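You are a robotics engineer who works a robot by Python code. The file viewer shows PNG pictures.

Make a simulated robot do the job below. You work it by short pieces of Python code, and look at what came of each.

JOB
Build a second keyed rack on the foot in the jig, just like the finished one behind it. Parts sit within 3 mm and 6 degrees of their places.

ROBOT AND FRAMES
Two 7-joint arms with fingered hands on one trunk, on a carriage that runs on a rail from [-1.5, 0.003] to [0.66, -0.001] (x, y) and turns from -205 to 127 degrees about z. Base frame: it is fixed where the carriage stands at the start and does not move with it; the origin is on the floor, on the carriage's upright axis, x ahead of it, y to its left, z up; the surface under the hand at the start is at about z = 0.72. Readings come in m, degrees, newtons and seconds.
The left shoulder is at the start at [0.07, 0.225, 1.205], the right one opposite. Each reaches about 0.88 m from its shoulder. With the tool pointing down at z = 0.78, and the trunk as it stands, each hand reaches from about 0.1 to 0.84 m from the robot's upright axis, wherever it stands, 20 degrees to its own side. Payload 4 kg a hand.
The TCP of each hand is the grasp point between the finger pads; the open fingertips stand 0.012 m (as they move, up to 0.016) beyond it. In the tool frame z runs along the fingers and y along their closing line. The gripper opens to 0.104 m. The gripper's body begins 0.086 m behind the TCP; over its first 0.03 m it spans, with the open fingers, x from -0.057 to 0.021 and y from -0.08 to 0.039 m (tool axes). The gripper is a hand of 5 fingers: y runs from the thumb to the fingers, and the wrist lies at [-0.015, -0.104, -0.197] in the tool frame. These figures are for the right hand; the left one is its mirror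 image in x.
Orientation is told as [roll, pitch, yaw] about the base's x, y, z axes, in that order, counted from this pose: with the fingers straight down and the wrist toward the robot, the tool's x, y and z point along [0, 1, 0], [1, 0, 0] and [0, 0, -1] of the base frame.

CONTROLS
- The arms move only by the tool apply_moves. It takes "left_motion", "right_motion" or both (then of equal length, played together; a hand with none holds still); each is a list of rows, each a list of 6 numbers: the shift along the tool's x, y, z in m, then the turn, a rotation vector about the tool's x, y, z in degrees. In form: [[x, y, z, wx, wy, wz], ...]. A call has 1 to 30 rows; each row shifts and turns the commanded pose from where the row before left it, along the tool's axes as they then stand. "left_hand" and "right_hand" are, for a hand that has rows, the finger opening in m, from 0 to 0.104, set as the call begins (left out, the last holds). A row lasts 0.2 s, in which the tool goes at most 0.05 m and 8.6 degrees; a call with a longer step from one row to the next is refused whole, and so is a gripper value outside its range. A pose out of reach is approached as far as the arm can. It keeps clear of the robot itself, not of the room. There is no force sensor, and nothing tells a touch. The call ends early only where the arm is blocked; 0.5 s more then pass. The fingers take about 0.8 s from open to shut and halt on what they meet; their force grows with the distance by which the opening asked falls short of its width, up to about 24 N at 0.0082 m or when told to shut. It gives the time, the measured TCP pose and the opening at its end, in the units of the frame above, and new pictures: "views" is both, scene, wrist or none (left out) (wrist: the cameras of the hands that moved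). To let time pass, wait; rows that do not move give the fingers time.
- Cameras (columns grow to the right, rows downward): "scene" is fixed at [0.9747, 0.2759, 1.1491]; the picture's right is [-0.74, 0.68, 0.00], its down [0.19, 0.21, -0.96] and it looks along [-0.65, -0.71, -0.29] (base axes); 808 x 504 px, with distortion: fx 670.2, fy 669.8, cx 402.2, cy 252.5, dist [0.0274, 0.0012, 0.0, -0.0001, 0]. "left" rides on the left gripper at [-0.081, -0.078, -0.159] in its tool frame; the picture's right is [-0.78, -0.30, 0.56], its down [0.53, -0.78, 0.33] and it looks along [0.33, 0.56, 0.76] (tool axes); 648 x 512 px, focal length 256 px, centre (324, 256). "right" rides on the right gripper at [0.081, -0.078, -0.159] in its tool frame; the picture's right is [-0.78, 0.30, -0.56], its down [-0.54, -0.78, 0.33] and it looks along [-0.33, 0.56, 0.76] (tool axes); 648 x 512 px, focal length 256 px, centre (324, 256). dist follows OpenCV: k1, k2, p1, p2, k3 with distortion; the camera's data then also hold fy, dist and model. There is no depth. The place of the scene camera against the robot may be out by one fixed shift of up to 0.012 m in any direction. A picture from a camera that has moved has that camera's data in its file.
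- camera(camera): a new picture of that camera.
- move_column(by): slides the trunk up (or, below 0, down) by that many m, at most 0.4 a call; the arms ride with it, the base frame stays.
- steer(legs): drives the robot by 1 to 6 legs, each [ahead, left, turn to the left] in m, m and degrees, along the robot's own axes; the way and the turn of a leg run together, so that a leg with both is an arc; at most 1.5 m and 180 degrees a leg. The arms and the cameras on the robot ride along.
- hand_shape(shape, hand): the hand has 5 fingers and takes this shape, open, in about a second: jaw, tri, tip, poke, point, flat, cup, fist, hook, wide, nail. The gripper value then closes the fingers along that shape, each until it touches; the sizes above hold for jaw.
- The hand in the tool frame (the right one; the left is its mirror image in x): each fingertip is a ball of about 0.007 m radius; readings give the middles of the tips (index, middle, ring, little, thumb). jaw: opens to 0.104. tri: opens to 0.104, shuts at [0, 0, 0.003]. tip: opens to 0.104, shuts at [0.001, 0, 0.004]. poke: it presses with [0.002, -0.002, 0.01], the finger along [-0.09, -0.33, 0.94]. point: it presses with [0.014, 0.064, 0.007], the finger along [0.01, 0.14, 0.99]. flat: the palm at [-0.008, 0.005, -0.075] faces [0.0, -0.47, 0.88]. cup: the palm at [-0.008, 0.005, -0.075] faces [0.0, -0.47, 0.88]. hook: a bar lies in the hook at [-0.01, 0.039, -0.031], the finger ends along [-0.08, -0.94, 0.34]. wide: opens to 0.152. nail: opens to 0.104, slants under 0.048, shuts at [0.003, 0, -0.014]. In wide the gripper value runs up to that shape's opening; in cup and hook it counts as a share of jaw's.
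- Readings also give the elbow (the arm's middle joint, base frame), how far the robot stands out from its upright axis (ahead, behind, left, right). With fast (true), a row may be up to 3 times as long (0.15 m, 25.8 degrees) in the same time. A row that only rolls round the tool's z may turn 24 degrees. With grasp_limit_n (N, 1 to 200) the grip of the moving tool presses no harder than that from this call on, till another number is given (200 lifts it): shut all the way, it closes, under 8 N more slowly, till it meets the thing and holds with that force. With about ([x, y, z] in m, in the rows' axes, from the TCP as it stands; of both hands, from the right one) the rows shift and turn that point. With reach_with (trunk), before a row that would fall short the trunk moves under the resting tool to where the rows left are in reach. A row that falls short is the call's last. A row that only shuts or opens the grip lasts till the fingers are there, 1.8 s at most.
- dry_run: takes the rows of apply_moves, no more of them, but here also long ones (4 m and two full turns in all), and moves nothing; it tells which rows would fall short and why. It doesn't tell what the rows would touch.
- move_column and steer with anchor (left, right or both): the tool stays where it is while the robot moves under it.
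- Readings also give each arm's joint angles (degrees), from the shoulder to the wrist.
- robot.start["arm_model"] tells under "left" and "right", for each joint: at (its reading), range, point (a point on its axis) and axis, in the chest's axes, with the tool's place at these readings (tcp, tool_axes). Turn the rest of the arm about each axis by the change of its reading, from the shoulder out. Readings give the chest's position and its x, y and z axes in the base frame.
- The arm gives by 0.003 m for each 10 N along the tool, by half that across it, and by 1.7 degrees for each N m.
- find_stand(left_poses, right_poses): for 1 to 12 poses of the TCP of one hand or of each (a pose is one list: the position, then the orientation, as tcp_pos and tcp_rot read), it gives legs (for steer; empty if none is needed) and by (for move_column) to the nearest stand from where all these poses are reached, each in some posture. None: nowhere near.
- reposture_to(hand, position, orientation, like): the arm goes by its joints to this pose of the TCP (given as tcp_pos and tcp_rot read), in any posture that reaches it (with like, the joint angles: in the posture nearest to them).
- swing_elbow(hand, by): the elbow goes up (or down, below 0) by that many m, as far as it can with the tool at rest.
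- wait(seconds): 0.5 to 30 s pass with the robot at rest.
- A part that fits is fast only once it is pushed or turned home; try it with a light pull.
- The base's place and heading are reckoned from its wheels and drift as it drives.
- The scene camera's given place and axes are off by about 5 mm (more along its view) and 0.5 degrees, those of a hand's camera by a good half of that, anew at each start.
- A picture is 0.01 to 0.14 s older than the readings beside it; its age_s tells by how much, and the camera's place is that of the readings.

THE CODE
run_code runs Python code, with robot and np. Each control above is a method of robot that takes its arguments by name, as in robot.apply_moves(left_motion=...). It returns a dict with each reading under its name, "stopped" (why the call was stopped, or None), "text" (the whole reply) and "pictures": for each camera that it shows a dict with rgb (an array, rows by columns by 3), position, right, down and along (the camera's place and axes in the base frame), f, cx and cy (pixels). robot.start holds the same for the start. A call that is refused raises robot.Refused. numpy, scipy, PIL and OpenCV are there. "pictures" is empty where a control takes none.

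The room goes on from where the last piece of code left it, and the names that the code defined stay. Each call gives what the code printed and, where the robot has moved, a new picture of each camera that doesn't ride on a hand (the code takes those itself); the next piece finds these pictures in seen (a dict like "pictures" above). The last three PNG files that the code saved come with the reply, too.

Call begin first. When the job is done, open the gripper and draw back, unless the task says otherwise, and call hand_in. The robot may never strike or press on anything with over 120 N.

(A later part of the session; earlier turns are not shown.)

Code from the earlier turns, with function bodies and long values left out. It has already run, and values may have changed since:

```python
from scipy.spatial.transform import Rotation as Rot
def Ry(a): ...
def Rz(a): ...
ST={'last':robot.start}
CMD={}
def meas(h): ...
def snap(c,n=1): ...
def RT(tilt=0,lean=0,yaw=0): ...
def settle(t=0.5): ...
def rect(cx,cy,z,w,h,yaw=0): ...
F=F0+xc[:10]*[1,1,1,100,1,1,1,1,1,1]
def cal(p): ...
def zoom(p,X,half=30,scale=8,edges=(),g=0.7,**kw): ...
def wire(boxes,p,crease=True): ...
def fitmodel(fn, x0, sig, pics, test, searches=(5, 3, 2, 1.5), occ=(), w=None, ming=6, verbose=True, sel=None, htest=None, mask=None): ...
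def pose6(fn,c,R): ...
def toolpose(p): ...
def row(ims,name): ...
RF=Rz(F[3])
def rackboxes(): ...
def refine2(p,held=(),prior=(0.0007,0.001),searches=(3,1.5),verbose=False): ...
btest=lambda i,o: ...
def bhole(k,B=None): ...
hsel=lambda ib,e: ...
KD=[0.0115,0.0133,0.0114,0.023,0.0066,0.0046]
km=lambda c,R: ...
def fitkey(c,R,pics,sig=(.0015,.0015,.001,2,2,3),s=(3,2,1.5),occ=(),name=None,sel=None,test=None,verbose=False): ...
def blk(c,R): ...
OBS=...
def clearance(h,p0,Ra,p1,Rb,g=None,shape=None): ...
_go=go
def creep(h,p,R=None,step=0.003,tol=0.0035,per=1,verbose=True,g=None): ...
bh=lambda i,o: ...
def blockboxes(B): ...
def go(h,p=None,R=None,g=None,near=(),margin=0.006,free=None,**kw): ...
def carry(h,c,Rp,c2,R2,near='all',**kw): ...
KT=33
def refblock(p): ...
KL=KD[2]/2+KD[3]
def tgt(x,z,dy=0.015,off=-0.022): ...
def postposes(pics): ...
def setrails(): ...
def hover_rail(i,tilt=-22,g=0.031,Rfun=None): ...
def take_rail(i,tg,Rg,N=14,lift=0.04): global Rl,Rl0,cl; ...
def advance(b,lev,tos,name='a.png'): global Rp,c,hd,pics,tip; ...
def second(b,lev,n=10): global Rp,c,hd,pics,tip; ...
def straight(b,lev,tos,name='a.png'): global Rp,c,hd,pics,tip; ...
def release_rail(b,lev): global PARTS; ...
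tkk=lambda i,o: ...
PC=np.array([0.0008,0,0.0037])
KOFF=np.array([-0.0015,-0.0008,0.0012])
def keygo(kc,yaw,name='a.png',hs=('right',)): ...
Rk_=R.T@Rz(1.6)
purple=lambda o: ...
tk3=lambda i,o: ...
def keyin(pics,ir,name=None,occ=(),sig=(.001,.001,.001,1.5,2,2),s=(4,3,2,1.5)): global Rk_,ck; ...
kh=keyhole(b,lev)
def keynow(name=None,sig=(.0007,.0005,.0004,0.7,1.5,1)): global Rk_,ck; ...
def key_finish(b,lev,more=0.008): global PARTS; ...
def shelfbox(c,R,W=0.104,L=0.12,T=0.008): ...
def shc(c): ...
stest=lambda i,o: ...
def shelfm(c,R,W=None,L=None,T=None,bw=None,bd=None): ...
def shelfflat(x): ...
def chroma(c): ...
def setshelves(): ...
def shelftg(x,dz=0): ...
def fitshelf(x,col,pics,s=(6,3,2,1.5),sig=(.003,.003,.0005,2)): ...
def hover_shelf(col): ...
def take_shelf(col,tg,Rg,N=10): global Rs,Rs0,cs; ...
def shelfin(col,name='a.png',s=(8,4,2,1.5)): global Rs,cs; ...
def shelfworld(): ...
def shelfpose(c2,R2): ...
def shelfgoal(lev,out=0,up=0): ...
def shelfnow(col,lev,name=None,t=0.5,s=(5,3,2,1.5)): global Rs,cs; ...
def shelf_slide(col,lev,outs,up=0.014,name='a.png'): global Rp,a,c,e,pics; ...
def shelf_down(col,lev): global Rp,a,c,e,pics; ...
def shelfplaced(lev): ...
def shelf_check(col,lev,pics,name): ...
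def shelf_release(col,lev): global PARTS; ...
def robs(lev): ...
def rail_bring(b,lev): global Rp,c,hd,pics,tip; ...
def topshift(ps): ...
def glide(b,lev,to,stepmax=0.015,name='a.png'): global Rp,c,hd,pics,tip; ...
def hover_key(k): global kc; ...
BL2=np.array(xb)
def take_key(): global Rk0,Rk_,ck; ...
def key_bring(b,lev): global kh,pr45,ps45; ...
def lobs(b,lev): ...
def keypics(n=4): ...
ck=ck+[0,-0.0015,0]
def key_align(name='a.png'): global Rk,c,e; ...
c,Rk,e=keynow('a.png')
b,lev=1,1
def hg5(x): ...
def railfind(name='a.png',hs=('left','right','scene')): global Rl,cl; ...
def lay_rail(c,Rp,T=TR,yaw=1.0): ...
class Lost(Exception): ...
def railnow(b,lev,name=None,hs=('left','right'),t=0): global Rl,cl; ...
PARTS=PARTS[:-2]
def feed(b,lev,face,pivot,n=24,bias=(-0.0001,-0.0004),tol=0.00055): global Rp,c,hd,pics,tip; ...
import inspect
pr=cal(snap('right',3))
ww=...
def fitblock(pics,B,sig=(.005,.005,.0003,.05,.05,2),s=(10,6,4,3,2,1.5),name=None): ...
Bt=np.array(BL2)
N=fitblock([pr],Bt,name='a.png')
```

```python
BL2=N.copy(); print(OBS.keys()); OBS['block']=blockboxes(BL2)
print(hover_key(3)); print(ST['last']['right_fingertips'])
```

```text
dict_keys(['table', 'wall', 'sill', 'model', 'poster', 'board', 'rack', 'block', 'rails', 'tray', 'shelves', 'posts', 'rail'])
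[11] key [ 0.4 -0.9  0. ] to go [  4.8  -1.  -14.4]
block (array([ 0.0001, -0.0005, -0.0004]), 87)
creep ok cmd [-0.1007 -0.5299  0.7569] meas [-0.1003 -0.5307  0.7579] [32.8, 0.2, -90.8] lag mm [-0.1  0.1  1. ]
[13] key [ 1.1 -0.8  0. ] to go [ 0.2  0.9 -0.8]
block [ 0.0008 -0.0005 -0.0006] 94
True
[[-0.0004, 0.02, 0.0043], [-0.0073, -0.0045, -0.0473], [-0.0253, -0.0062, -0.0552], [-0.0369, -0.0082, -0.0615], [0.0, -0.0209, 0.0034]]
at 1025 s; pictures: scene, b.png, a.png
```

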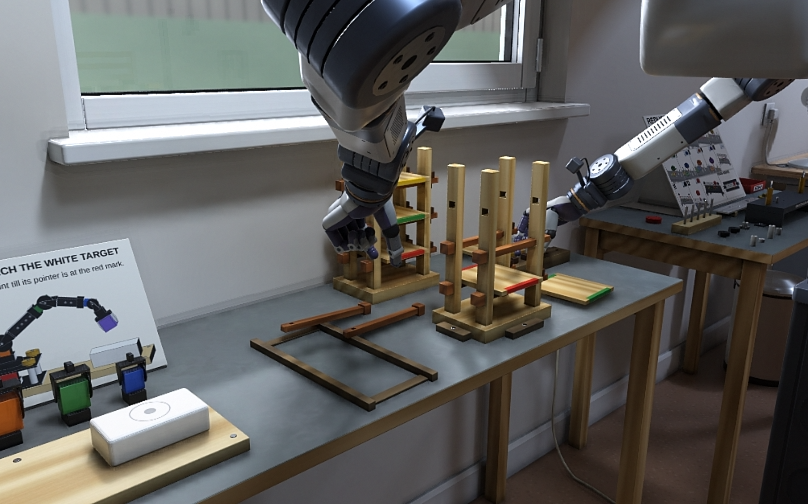

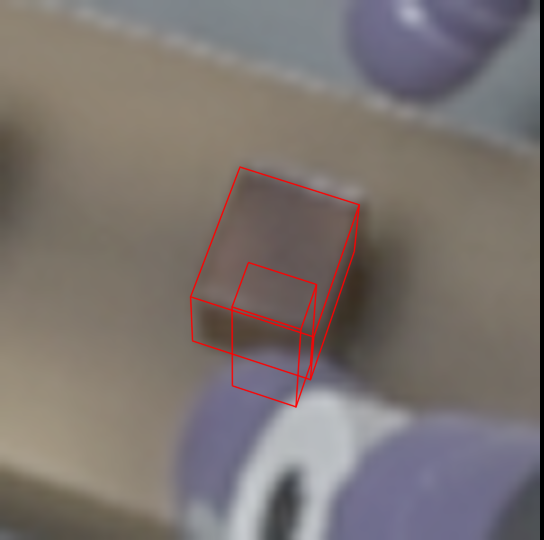

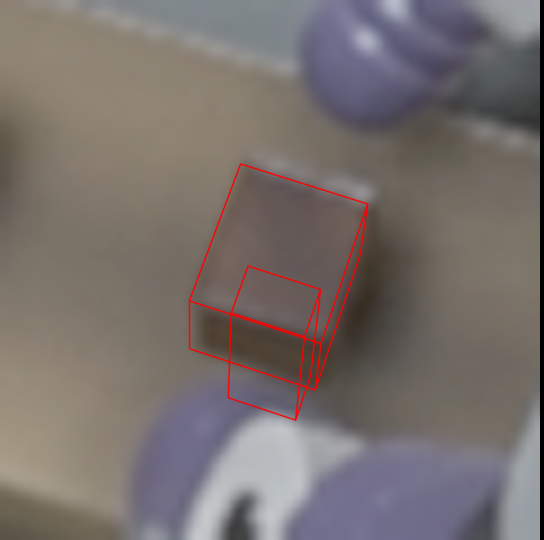

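```python
_go('right',CMD['right'][0]+[-0.0005,0,0.0003],quiet=True)
print(take_key())
```

```text
right at [-0.1018 -0.5314  0.7587] [32.8, 0.2, -90.8] err mm [-0.6 -1.5  1.5] deg [ 0.1  0.1 -0.1] w 0.0106
[[0.0008, 0.0107, 0.0043], [-0.007, -0.004, -0.0525], [-0.0249, -0.0066, -0.0601], [-0.036, -0.0079, -0.0658], [0.0, -0.0145, 0.0034]]
[ 0.3 -1.9  8.9]
[9, 2] in hand [-0.4 -1.6  8.4] rot [ 0.   0.5 -1.2]
[[0.0008, 0.0107, 0.0043], [-0.0081, -0.003, -0.0536], [-0.0252, -0.0057, -0.0611], [-0.0356, -0.0067, -0.0672], [0.0, -0.0149, 0.0026]]
True
at 1030 s; pictures: scene, a.png
```

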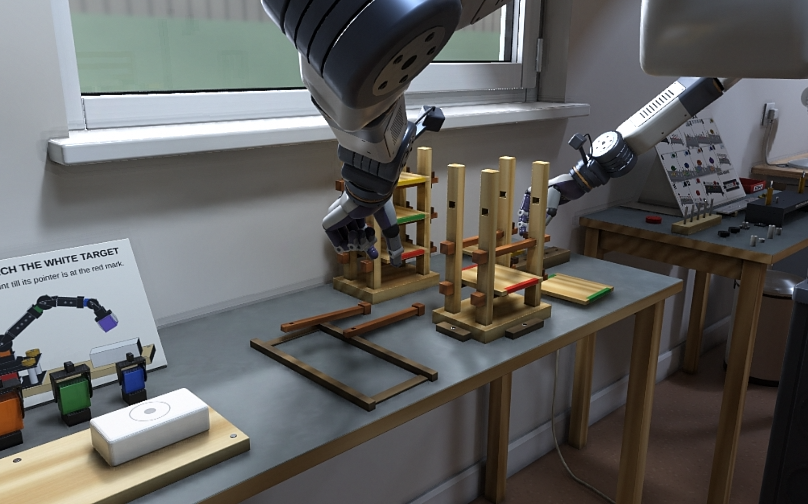

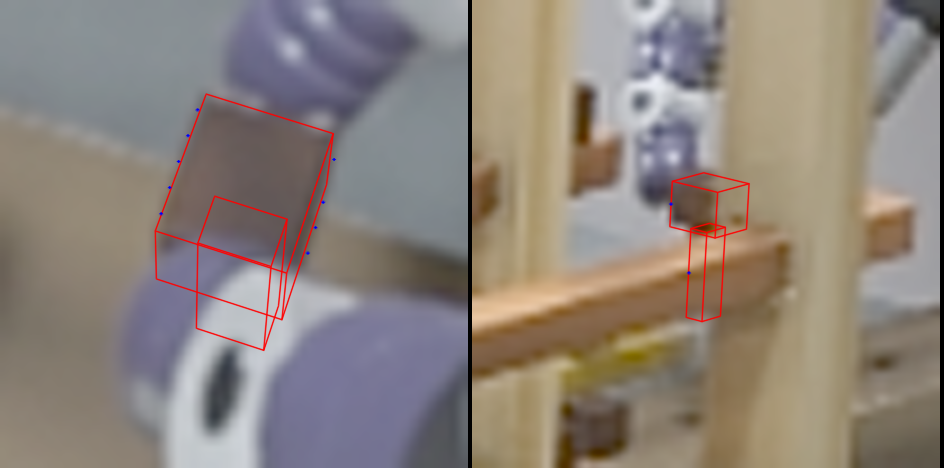

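```python
c,Rk=key_bring(b,lev); print(ST['last']['right_fingertips'])
go('left',(0.38,-0.27,0.82+0.068*lev),RT(-20),g=0.012,quiet=True)
go('left',*lobs(b,lev),quiet=True); settle()
occ=[(q[0],q[1],q[2]+0.001) for q in rackboxes()+PARTS]
c,Rk=keyin(keypics(),0,'a.png',sig=(.001,.001,.001,3,3,8),occ=occ)
```

```text
[6, 10] in hand [-0.1 -1.7  8. ] rot [-0.4  0.2 -0.4]
[[0.0008, 0.0107, 0.0043], [-0.0081, -0.003, -0.0536], [-0.0252, -0.0057, -0.0611], [-0.0356, -0.0067, -0.0672], [0.0018, -0.0138, 0.0029]]
[9, 20, 3] in hand [ 0.5 -2.   7.3] rot [-2.4  0.6 -1.4]
at 1038 s; pictures: scene, b.png, a.png
```

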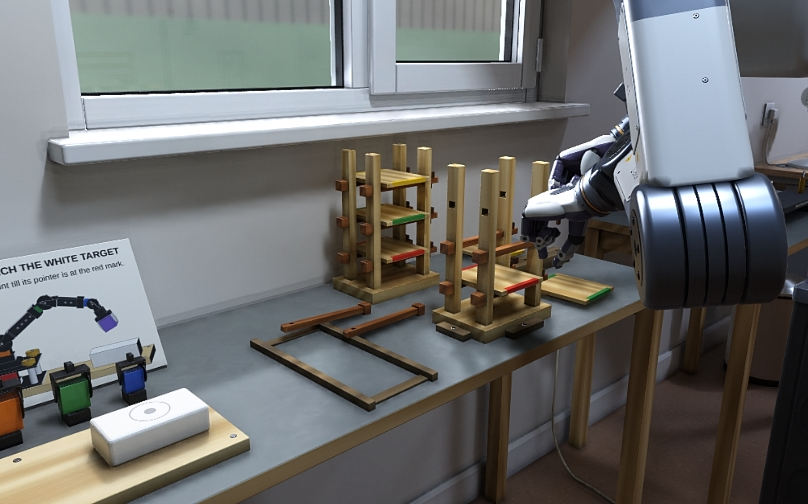

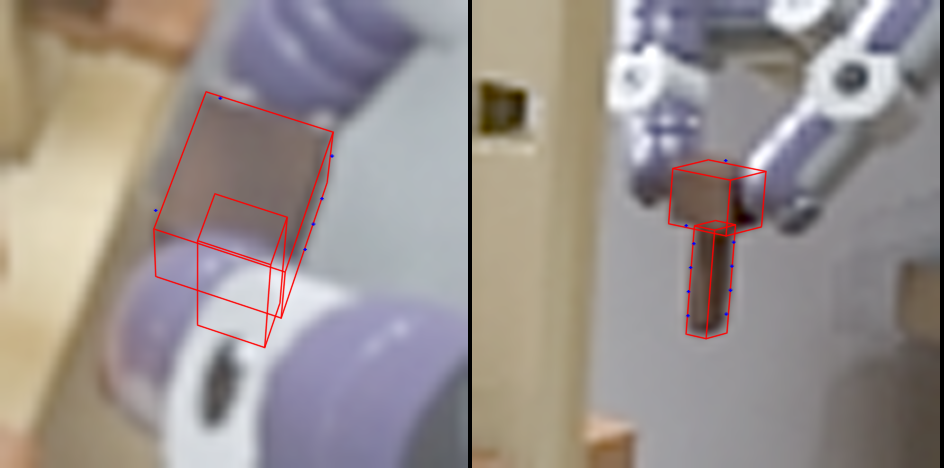

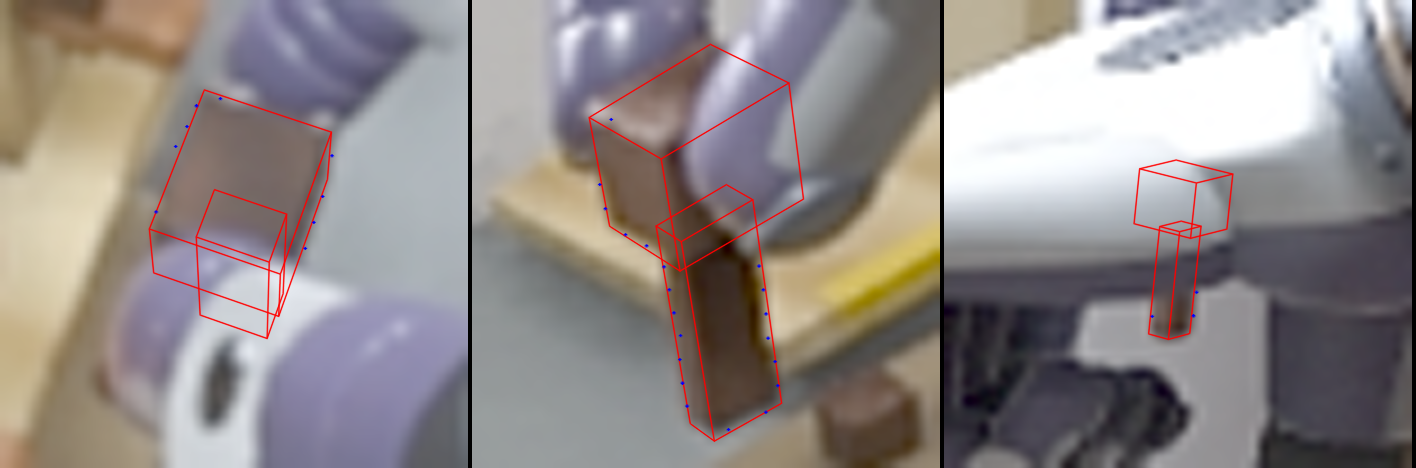

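```python
carry('right',c,Rk,kh+[-0.035,0,KL+0.007],RF,quiet=True); settle()
c,Rk=keyin(keypics(),0,'b.png',sig=(.001,.001,.001,2,2,4),occ=occ)
print(key_align())
```

```text
[12, 18, 6] in hand [ 0.3 -1.8  7.3] rot [-0.2 -0.8  1.2]
[11, 18, 5] in hand [ 0.5 -2.   7. ] rot [-0.  -0.8 -1. ]
tip-hole [-21.    1.3   5.4]
[12, 16] tip-hole [-2.2 -1.2  3.7] model [-2.6 -1.1  3.7] rot [-0.6 -1.9 -1.2] dc [ 0.3  0.9 -0.4]
[9, 12] tip-hole [-0.8 -0.1  2.7] model [-0.8 -0.   2.5] rot [-0.5 -1.4 -1.2] dc [-0.2  1.  -0.4]
[9, 12] tip-hole [-0.   0.1  2.4] model [-0.4  0.1  2.5] rot [-0.5 -2.1 -1.3] dc [-0.1 -0.1  0.4]
True
at 1042 s; pictures: scene, b.png, a.png
```

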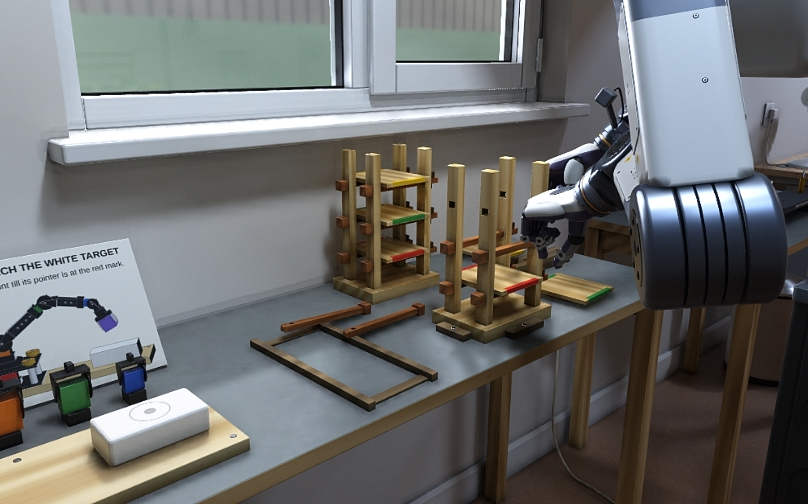

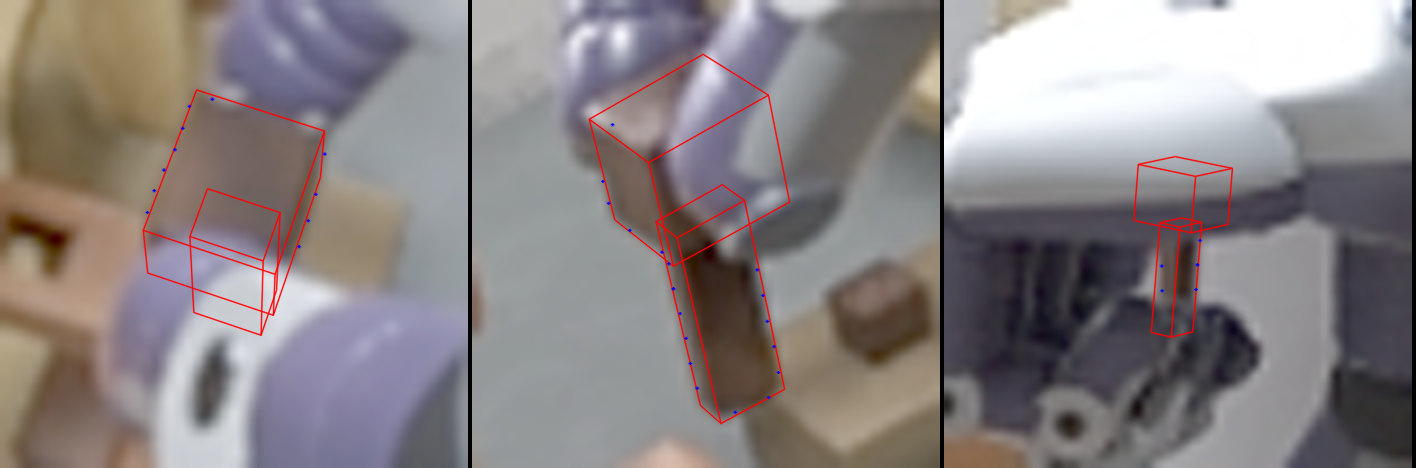

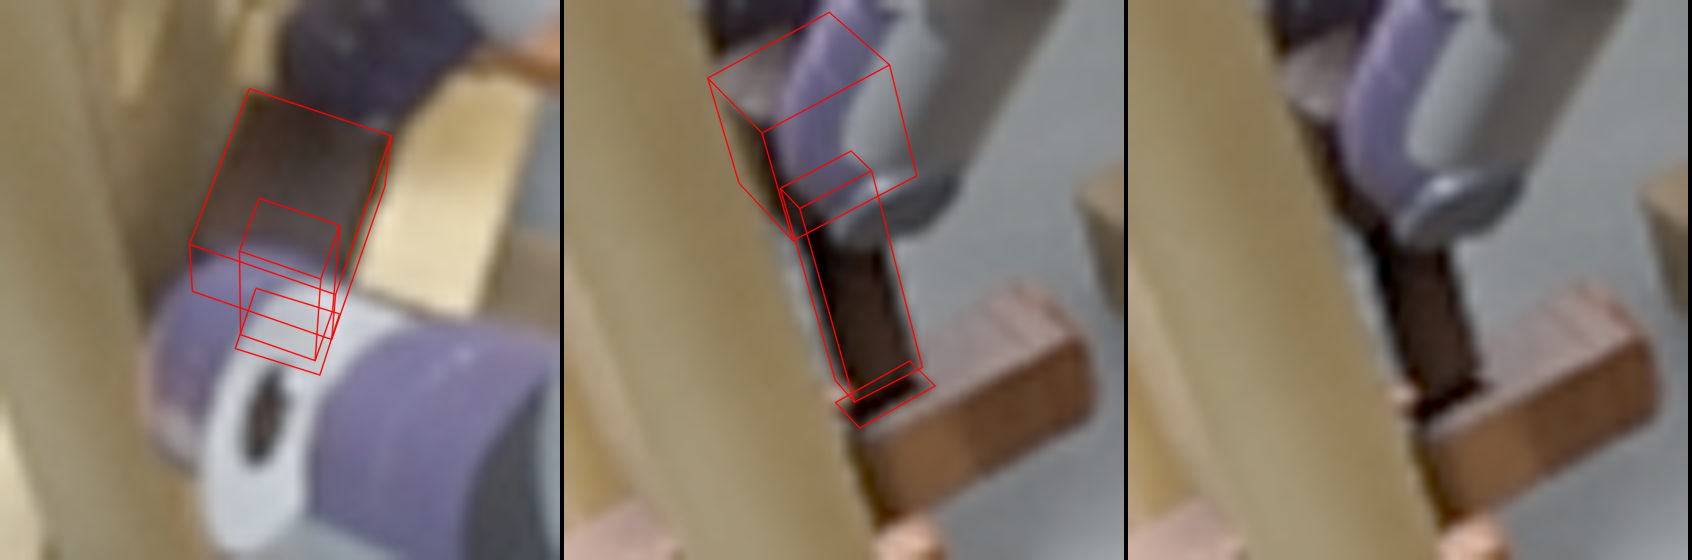

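```python
creep('right',CMD['right'][0]+[-e[0],-e[1]/2,-e[2]-0.004],step=0.002)
c,Rk,e=keynow('a.png')
```

```text
creep ok cmd [ 0.078  -0.3676  0.8868] meas [ 0.0757 -0.3678  0.8888] [35.1, 2.6, -89.8] lag mm [1.  0.8 1.9 2. ]
[9, 11] tip-hole [ 0.2 -0.1 -2.3] model [-0.5  0.5 -2.4] rot [-0.6 -3.5 -1.2] dc [-1.4  0.5 -0.2]
at 1044 s; pictures: scene, a.png
```

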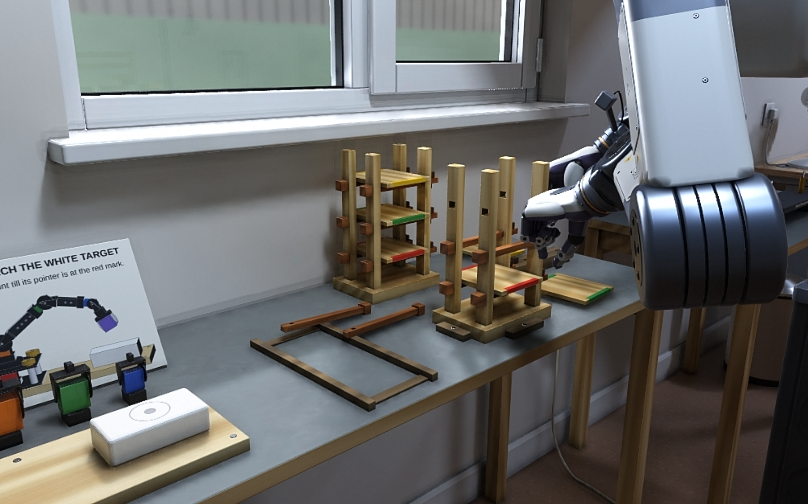

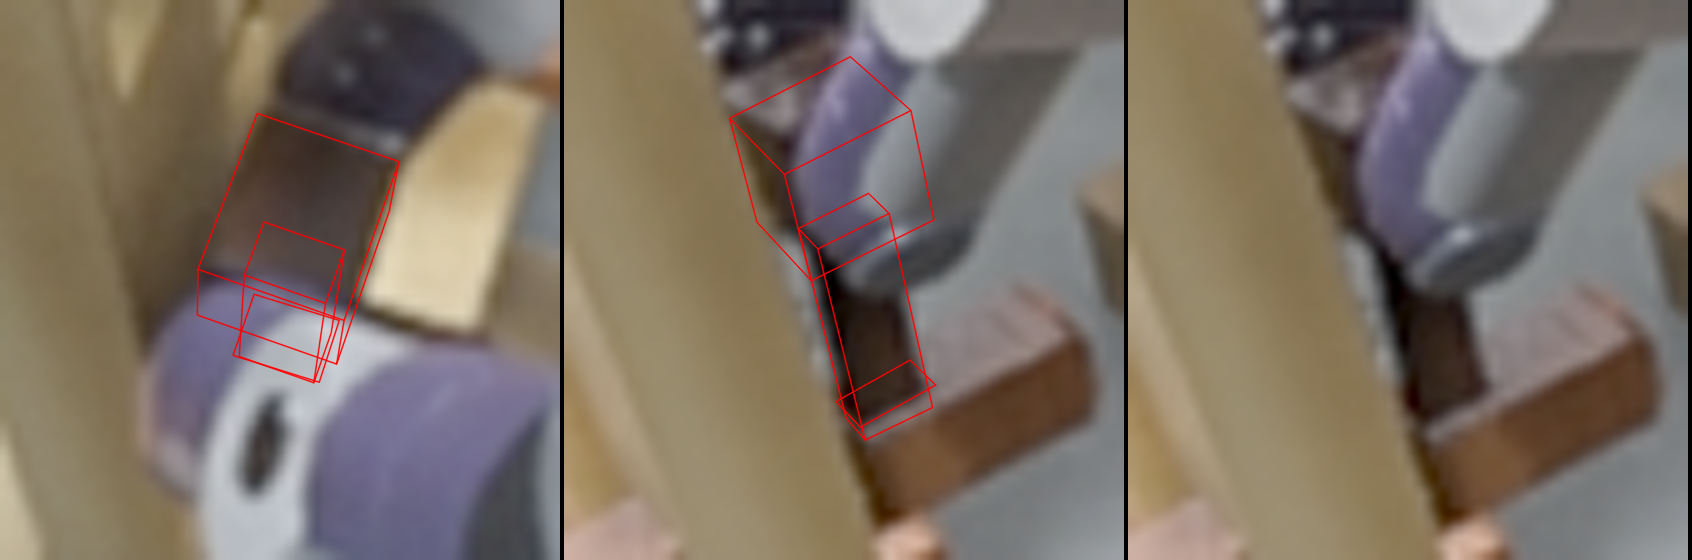

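```python
print(topshift(snap('scene',4)))
creep('right',CMD['right'][0]+[-0.0006,0,-0.004],step=0.002)
c,Rk,e=keynow('a.png'); print(ST['last']['right_fingertips'])
```

```text
(-0.23, 84)
creep ok cmd [ 0.0774 -0.3676  0.8828] meas [ 0.0765 -0.3681  0.8855] [35.1, 2.6, -89.8] lag mm [0.8 1.1 2.6]
[3, 7] tip-hole [ 1.5  0.6 -7. ] model [-0.4  0.9 -7.1] rot [-0.6 -4.2 -1.1] dc [-1.   1.3 -0.3]
[[0.0014, 0.0078, 0.0042], [-0.0083, -0.0037, -0.0534], [-0.0252, -0.0057, -0.0611], [-0.0356, -0.0067, -0.0672], [0.0006, -0.0106, 0.0029]]
at 1046 s; pictures: scene, a.png
```

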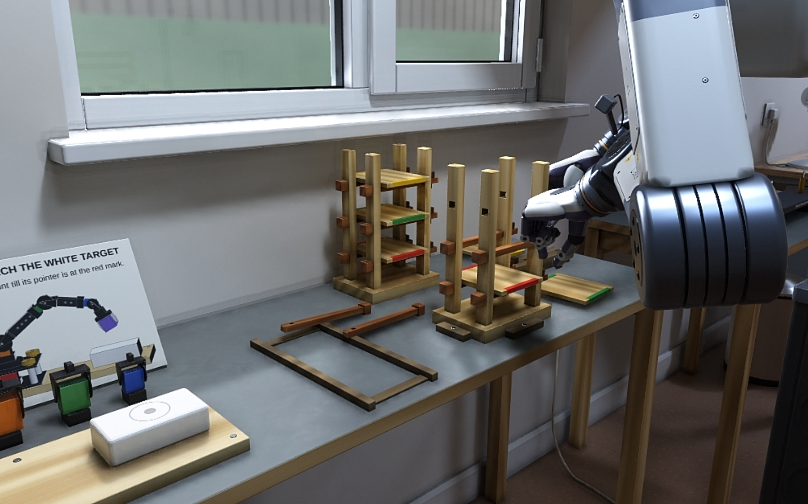

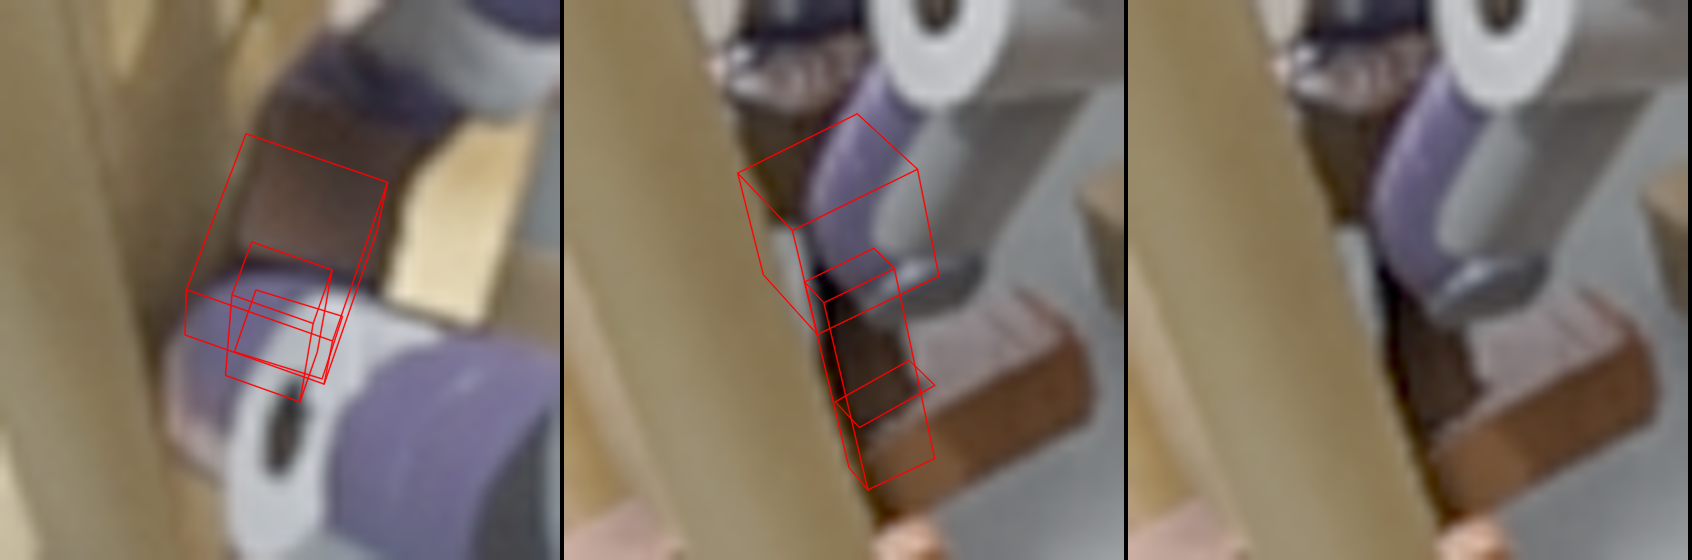

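```python
pl=refine2(snap('left',6)); pr=refine2(snap('right',6)); ps=refine2(snap('scene',6))
hr=rect(kh[0],kh[1],kh[2],0.0075,0.0055,F[3])
row([zoom(pr,kh+[0,0,0.016],32,9,g=0.5),zoom(pl,kh+[0,0,0.016],32,9,g=0.5),zoom(ps,kh+[0,0,0.016],32,9,g=0.5)],'a.png')
t,R=toolpose(pr); ft=np.array(ST['last']['right_fingertips']); print((t+ft@R.T-kh)[[0,4]]*1000)
```

```text
[[-1.7604 -8.7395 21.4246]
 [-3.2358  9.6074 22.8752]]
at 1046 s; pictures: a.png
```

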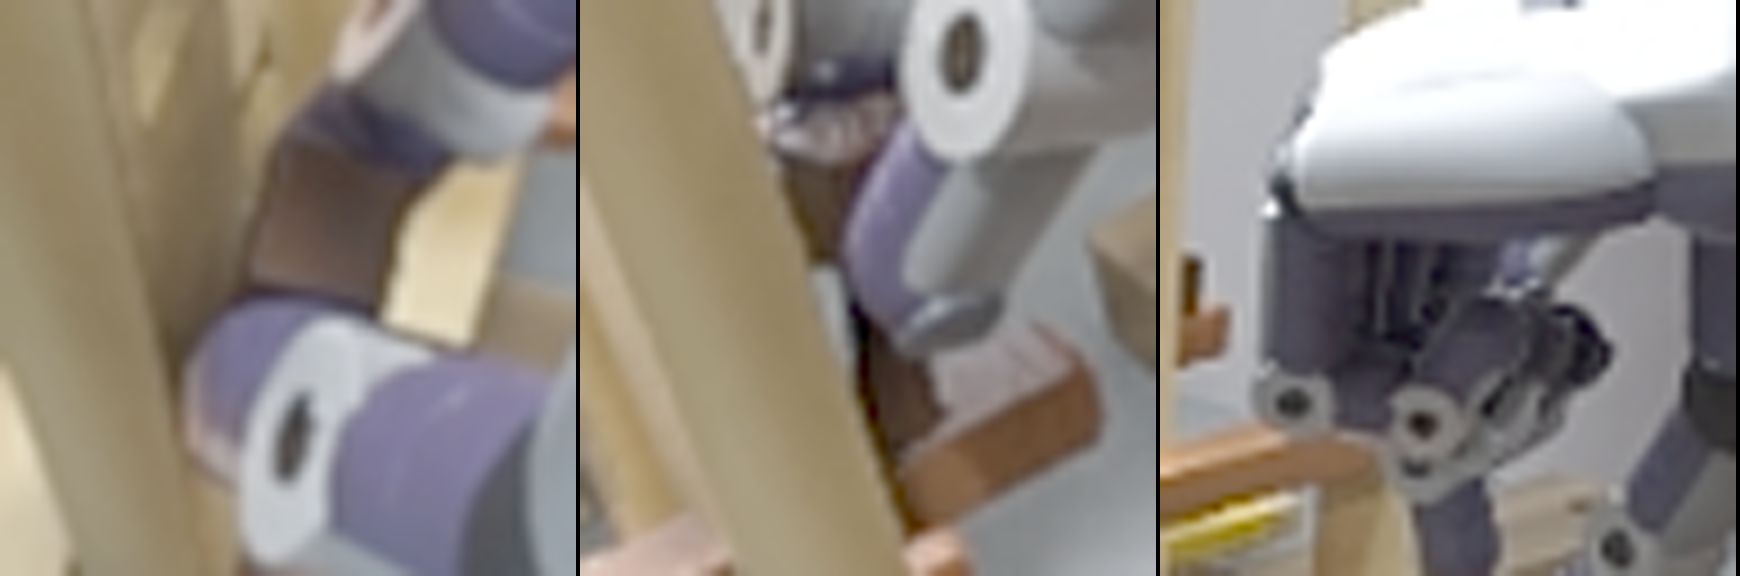

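```python
creep('right',CMD['right'][0]+[-0.0003,0,0.007],step=0.002,tol=0.01); settle()
pl=refine2(snap('left',6)); pr=refine2(snap('right',6))
row([zoom(pr,kh+[0,0,0.016],32,9,g=0.5),zoom(pl,kh+[0,0,0.016],32,9,g=0.5),zoom(pl,kh+[0,0,0.016],32,9,hr,g=0.5)],'a.png')
t,R=toolpose(pr); ft=np.array(ST['last']['right_fingertips']); print((t+ft@R.T-kh)[[0,4]]*1000)
```

```text
creep ok cmd [ 0.0771 -0.3676  0.8898] meas [ 0.0783 -0.3684  0.8907] [35.1, 2.6, -89.8] lag mm [ 0.1 -0.2 -1.1 -0.9]
[[ -0.4408 -10.1928  27.9556]
 [ -0.8522   9.7288  30.0914]]
at 1048 s; pictures: scene, a.png
```

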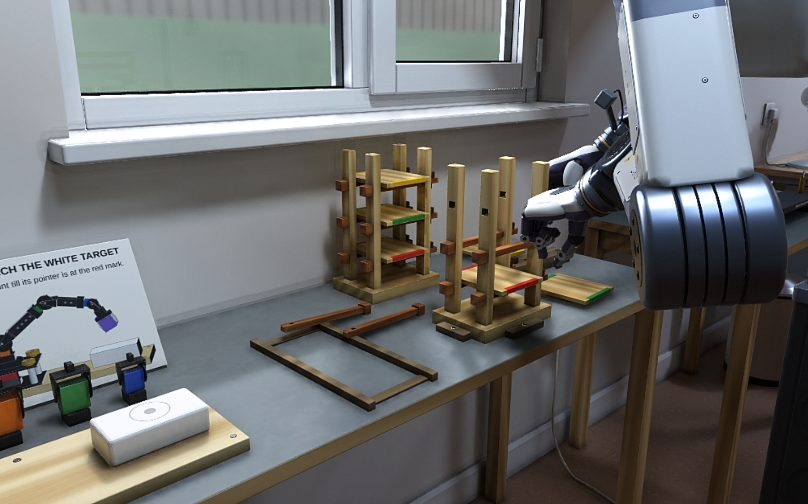

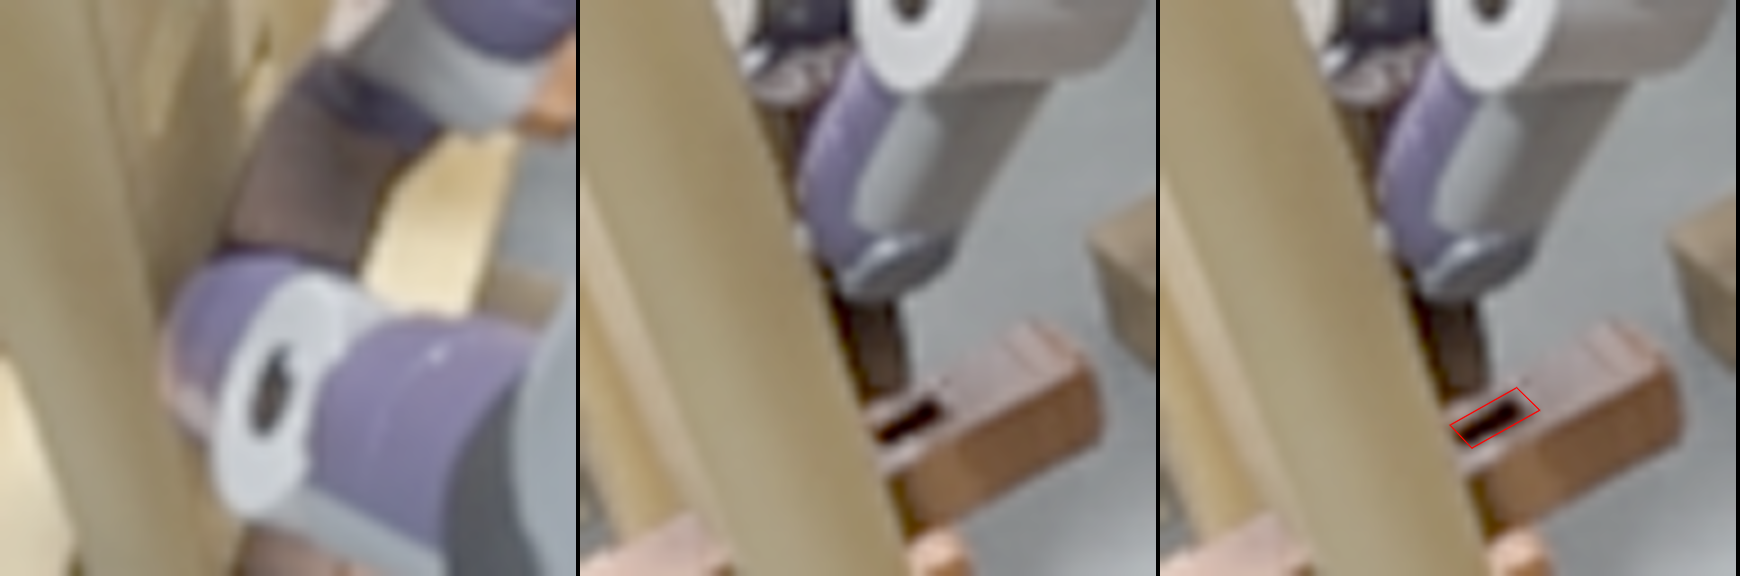

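```python
_go('right',CMD['right'][0]+[-0.022,0,0.004],step=0.004,quiet=True); settle()
pics=keypics(5); pr,pl,ps=pics
row([zoom(pr,kh,22,13,hr,g=0.6),zoom(pr,kh,22,13,g=0.6),zoom(pl,kh,22,13,hr,g=0.6)],'b.png')
ck_old,Rk_old=ck.copy(),Rk_.copy()
t,R=toolpose(pr); ck=ck+R.T@np.array([0,0,0.004])
c,Rk=keyin(pics[:2],0,'a.png',sig=(.002,.002,.002,5,5,8),occ=occ,s=(6,4,3,2,1.5))
print(ST['last']['right_fingertips'])
```

```text
[10, 16] in hand [ 2.5 -1.6  2.6] rot [-3.4 -5.8 -1.4]
[[0.001, 0.0079, 0.0037], [-0.0083, -0.0037, -0.0534], [-0.0252, -0.0057, -0.0611], [-0.0356, -0.0067, -0.0672], [0.0, -0.0121, 0.003]]
at 1050 s; pictures: scene, b.png, a.png
```

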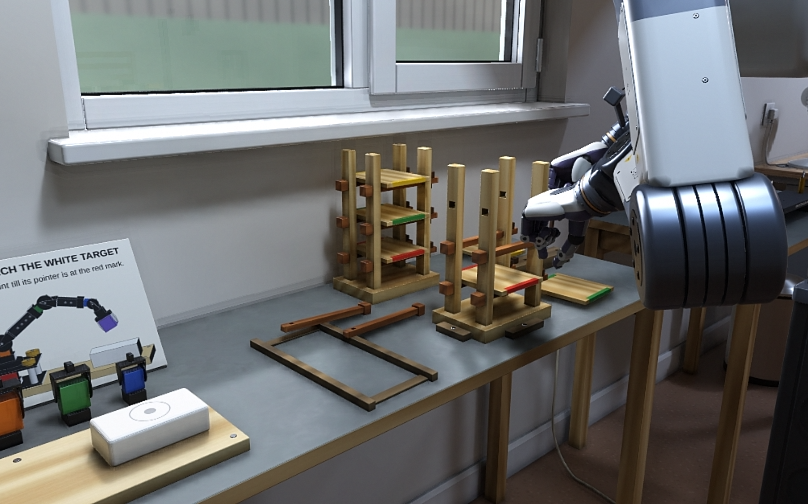

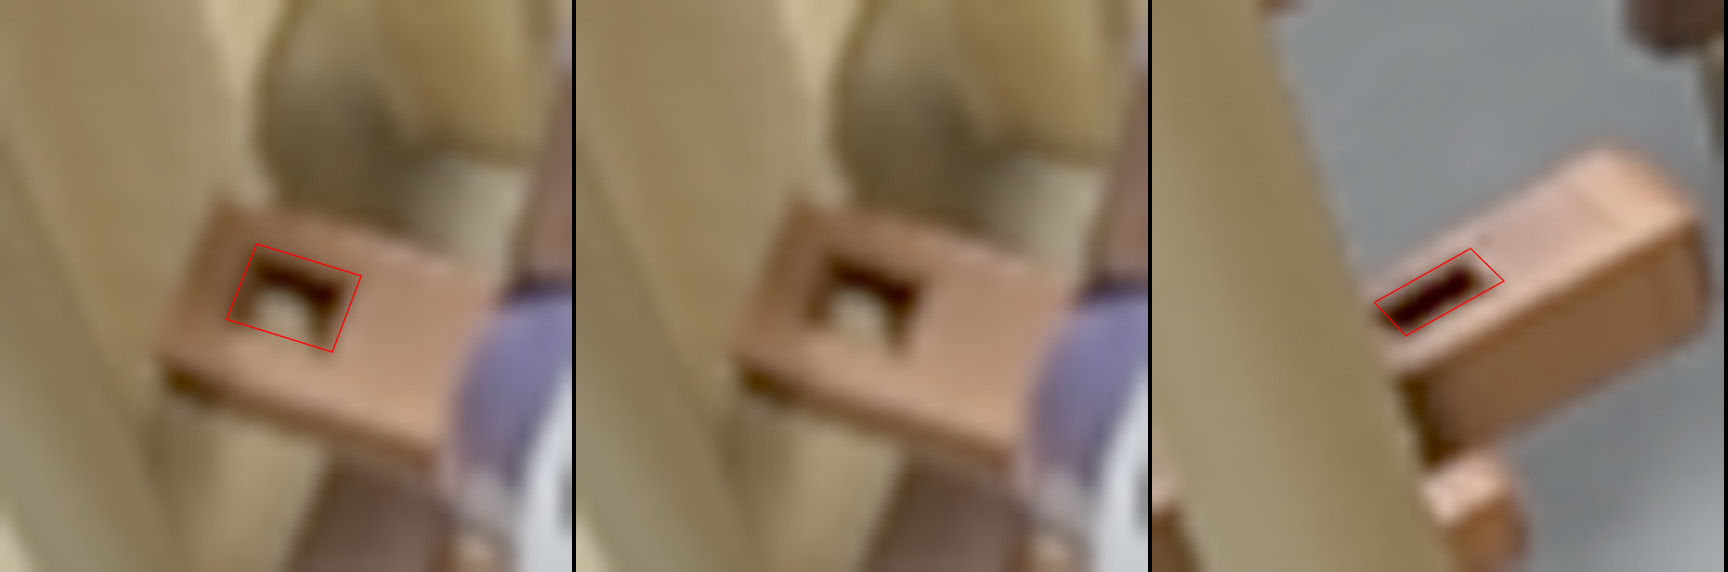

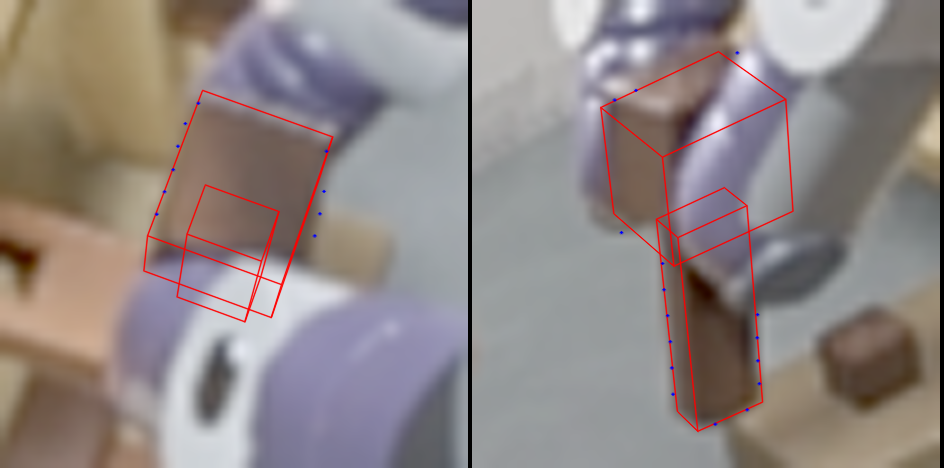

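```python
carry('right',c,Rk,kh+[-0.025,0,KL+0.007],Ry(-1)@RF,quiet=True,step=0.005); settle()
c,Rk=keyin(keypics()[:2],0,'b.png',sig=(.001,.001,.001,2,2,4),occ=occ)
print(ST['last']['right_tcp_rot'])
print(key_align())
print(clearance('right',*CMD['right'],*CMD['right'],None))
```

```text
[10, 17] in hand [ 2.5 -1.7  2.7] rot [-1.3 -2.6 -0.3]
[32.0, 5.1, -88.7]
[10, 17, 7] in hand [ 2.5 -2.2  3. ] rot [-0.9 -3.   0. ]
tip-hole [-23.4   0.5   6.3]
[11, 15] tip-hole [-14.5   1.2   3.2] model [-14.5   1.2   3.2] rot [-0.9 -3.4 -0.4] dc [-0.9  0.4 -0.6]
[7, 16] tip-hole [-3.9 -0.1  1.9] model [-4.3 -0.1  2. ] rot [-1.1 -3.6 -0.1] dc [-0.3  1.4 -0.6]
[8, 16] tip-hole [-0.7  0.2  2.9] model [-1.5  0.2  3. ] rot [-1.2 -4.9 -0.1] dc [-0.5  1.6  0.2]
[6, 12] tip-hole [-0.3  0.3  2.6] model [-1.1  0.4  2.6] rot [-1.3 -4.9 -0. ] dc [-0.4  0.5 -0.5]
True
{'table': (np.float64(0.15616471454147524), 0.0, 0, 58), 'wall': (np.float64(0.3239175198481089), 0.0, 26, 58), 'sill': (np.float64(0.2739251996555386), 0.0, 26, 58), 'model': (np.float64(0.1636718451205798), 0.0, 26, 58), 'poster': (np.float64(0.5766284709115745), 0.0, 1, 58), 'board': (np.float64(0.5562576392883329), 0.0, 0, 58), 'rack': (np.float64(-0.013050695054653167), 0.0, 20, 58), 'block': (np.float64(0.18475732547123458), 0.0, 15, 58), 'rails': (np.float64(0.21683938840510697), 0.0, 0, 58), 'tray': (np.float64(0.3177805886053758), 0.0, 0, 58), 'shelves': (np.float64(0.15990595470804092), 0.0, 15, 58), 'rail': (np.float64(0.017578980430055912), 0.0, 0, 58), 'other': (np.float64(0.09447851839920406), 0.0, 20, 58)}
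at 1055 s; pictures: scene, b.png, a.png
```

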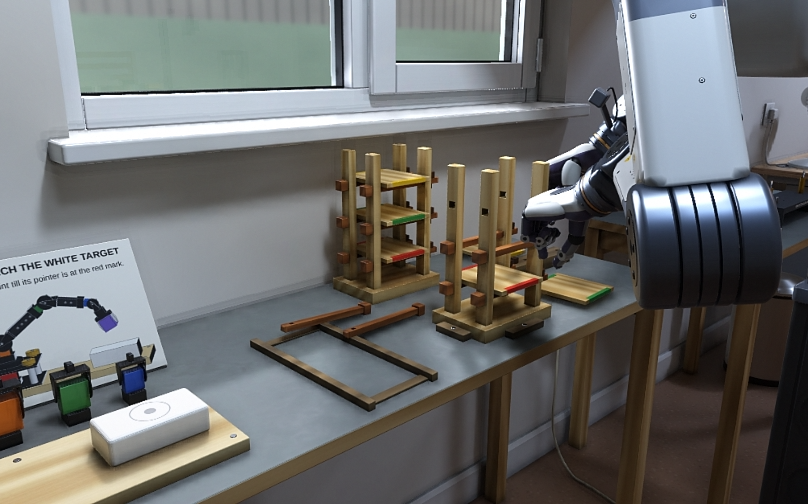

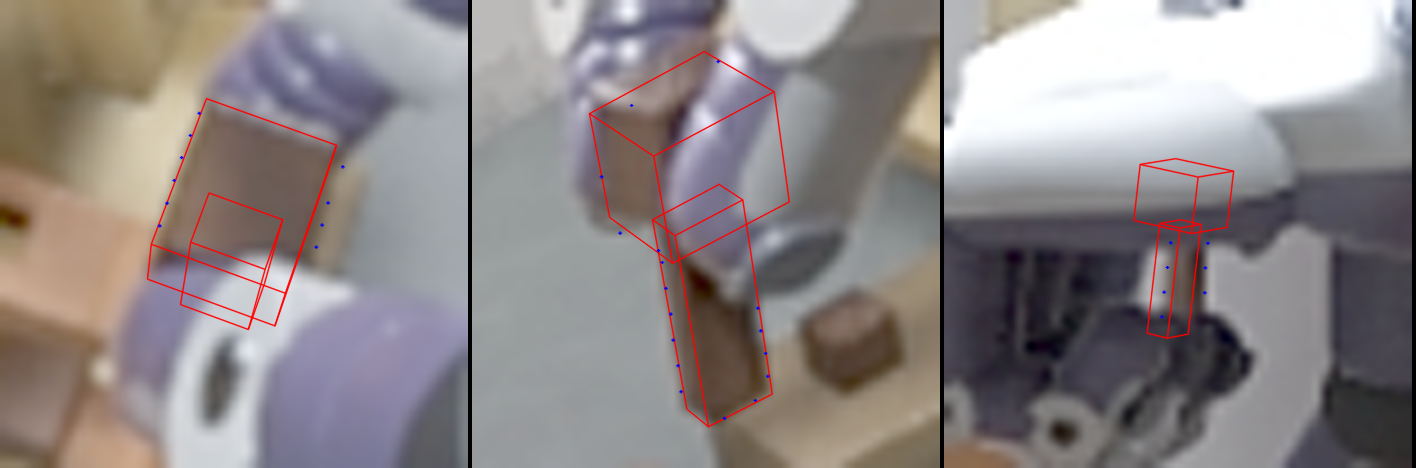

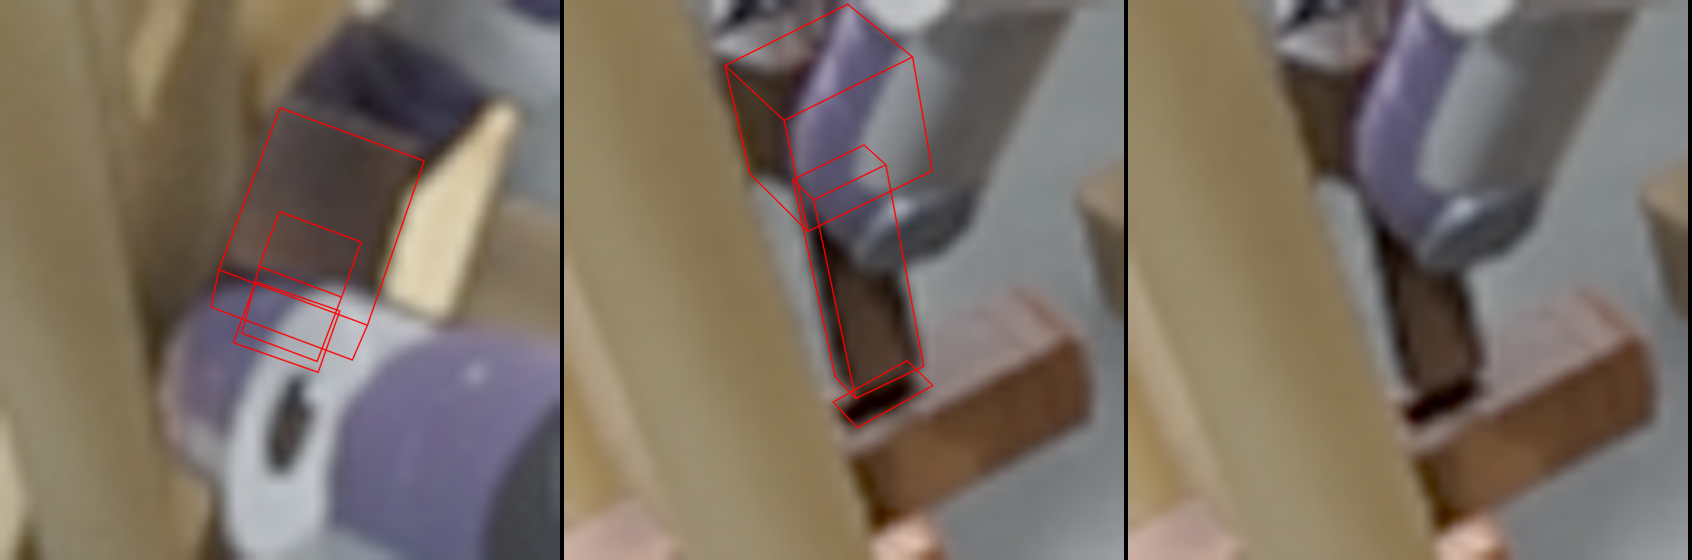

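```python
print(CMD['right'][0],meas('right')[0],ST['last']['right_tcp_rot'],np.round(Rot.from_matrix(meas('right')[1]@CMD['right'][1].T).as_rotvec(degrees=True),1))
print(topshift(snap('scene',4)))
print(ST['last']['text'])
pl=snap('left',3); pr=snap('right',3)
from PIL import Image
Image.fromarray(np.hstack([pl['rgb'],pr['rgb']])).resize((1896,749),Image.LANCZOS).save('a.png')
```

```text
[ 0.094  -0.3703  0.8876] [ 0.0758 -0.3672  0.8893] [32.4, 4.8, -88.8] [-3.6 -4.6  0.7]
(-0.23, 84)
time_s: 1055.2
left_tcp_pos: [0.1882, -0.2757, 0.8644]
left_tcp_rot: [-10.1, -15.0, -90.0]
left_grip_width: 0.0116
left_shape: tip
left_fingertips: [[-0.0009, 0.0128, 0.0038], [0.0088, -0.0045, -0.0469], [0.0251, -0.0073, -0.0564], [0.0362, -0.0085, -0.0622], [0.0, -0.014, 0.0026]]
left_joint angles: [-27.1, 21.4, -51.4, 128.4, -48.9, -58.8, 65.8]
left_elbow: [0.4967, 0.0625, 1.0139]
right_tcp_pos: [0.0758, -0.3672, 0.8893]
right_tcp_rot: [32.4, 4.8, -88.8]
right_grip_width: 0.0054
right_shape: tip
right_fingertips: [[0.0014, 0.0093, 0.0034], [-0.0083, -0.0037, -0.0534], [-0.0252, -0.0057, -0.0611], [-0.0356, -0.0067, -0.0672], [0.0014, -0.0135, 0.0034]]
right_joint angles: [86.9, 39.0, -146.4, 127.4, 164.2, 47.9, -20.7]
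right_elbow: [-0.2748, -0.3365, 1.2756]
right joints allow a turn about the tool's z of: [0.0, -40.0]
trunk travel left (down, up): [-0.801, 0.139]
robot x, y, heading: [0.166, -0.0007, -90.4]
stands out: [0.419, 0.228, 0.72, 1.882]
chest position: [0.1622, -0.0002, 1.305]
chest axes: [[-0.0113, -0.9999, 0.0], [0.9999, -0.0113, 0.0], [0.0, 0.0, 1.0]]
at 1055 s; pictures: a.png
```

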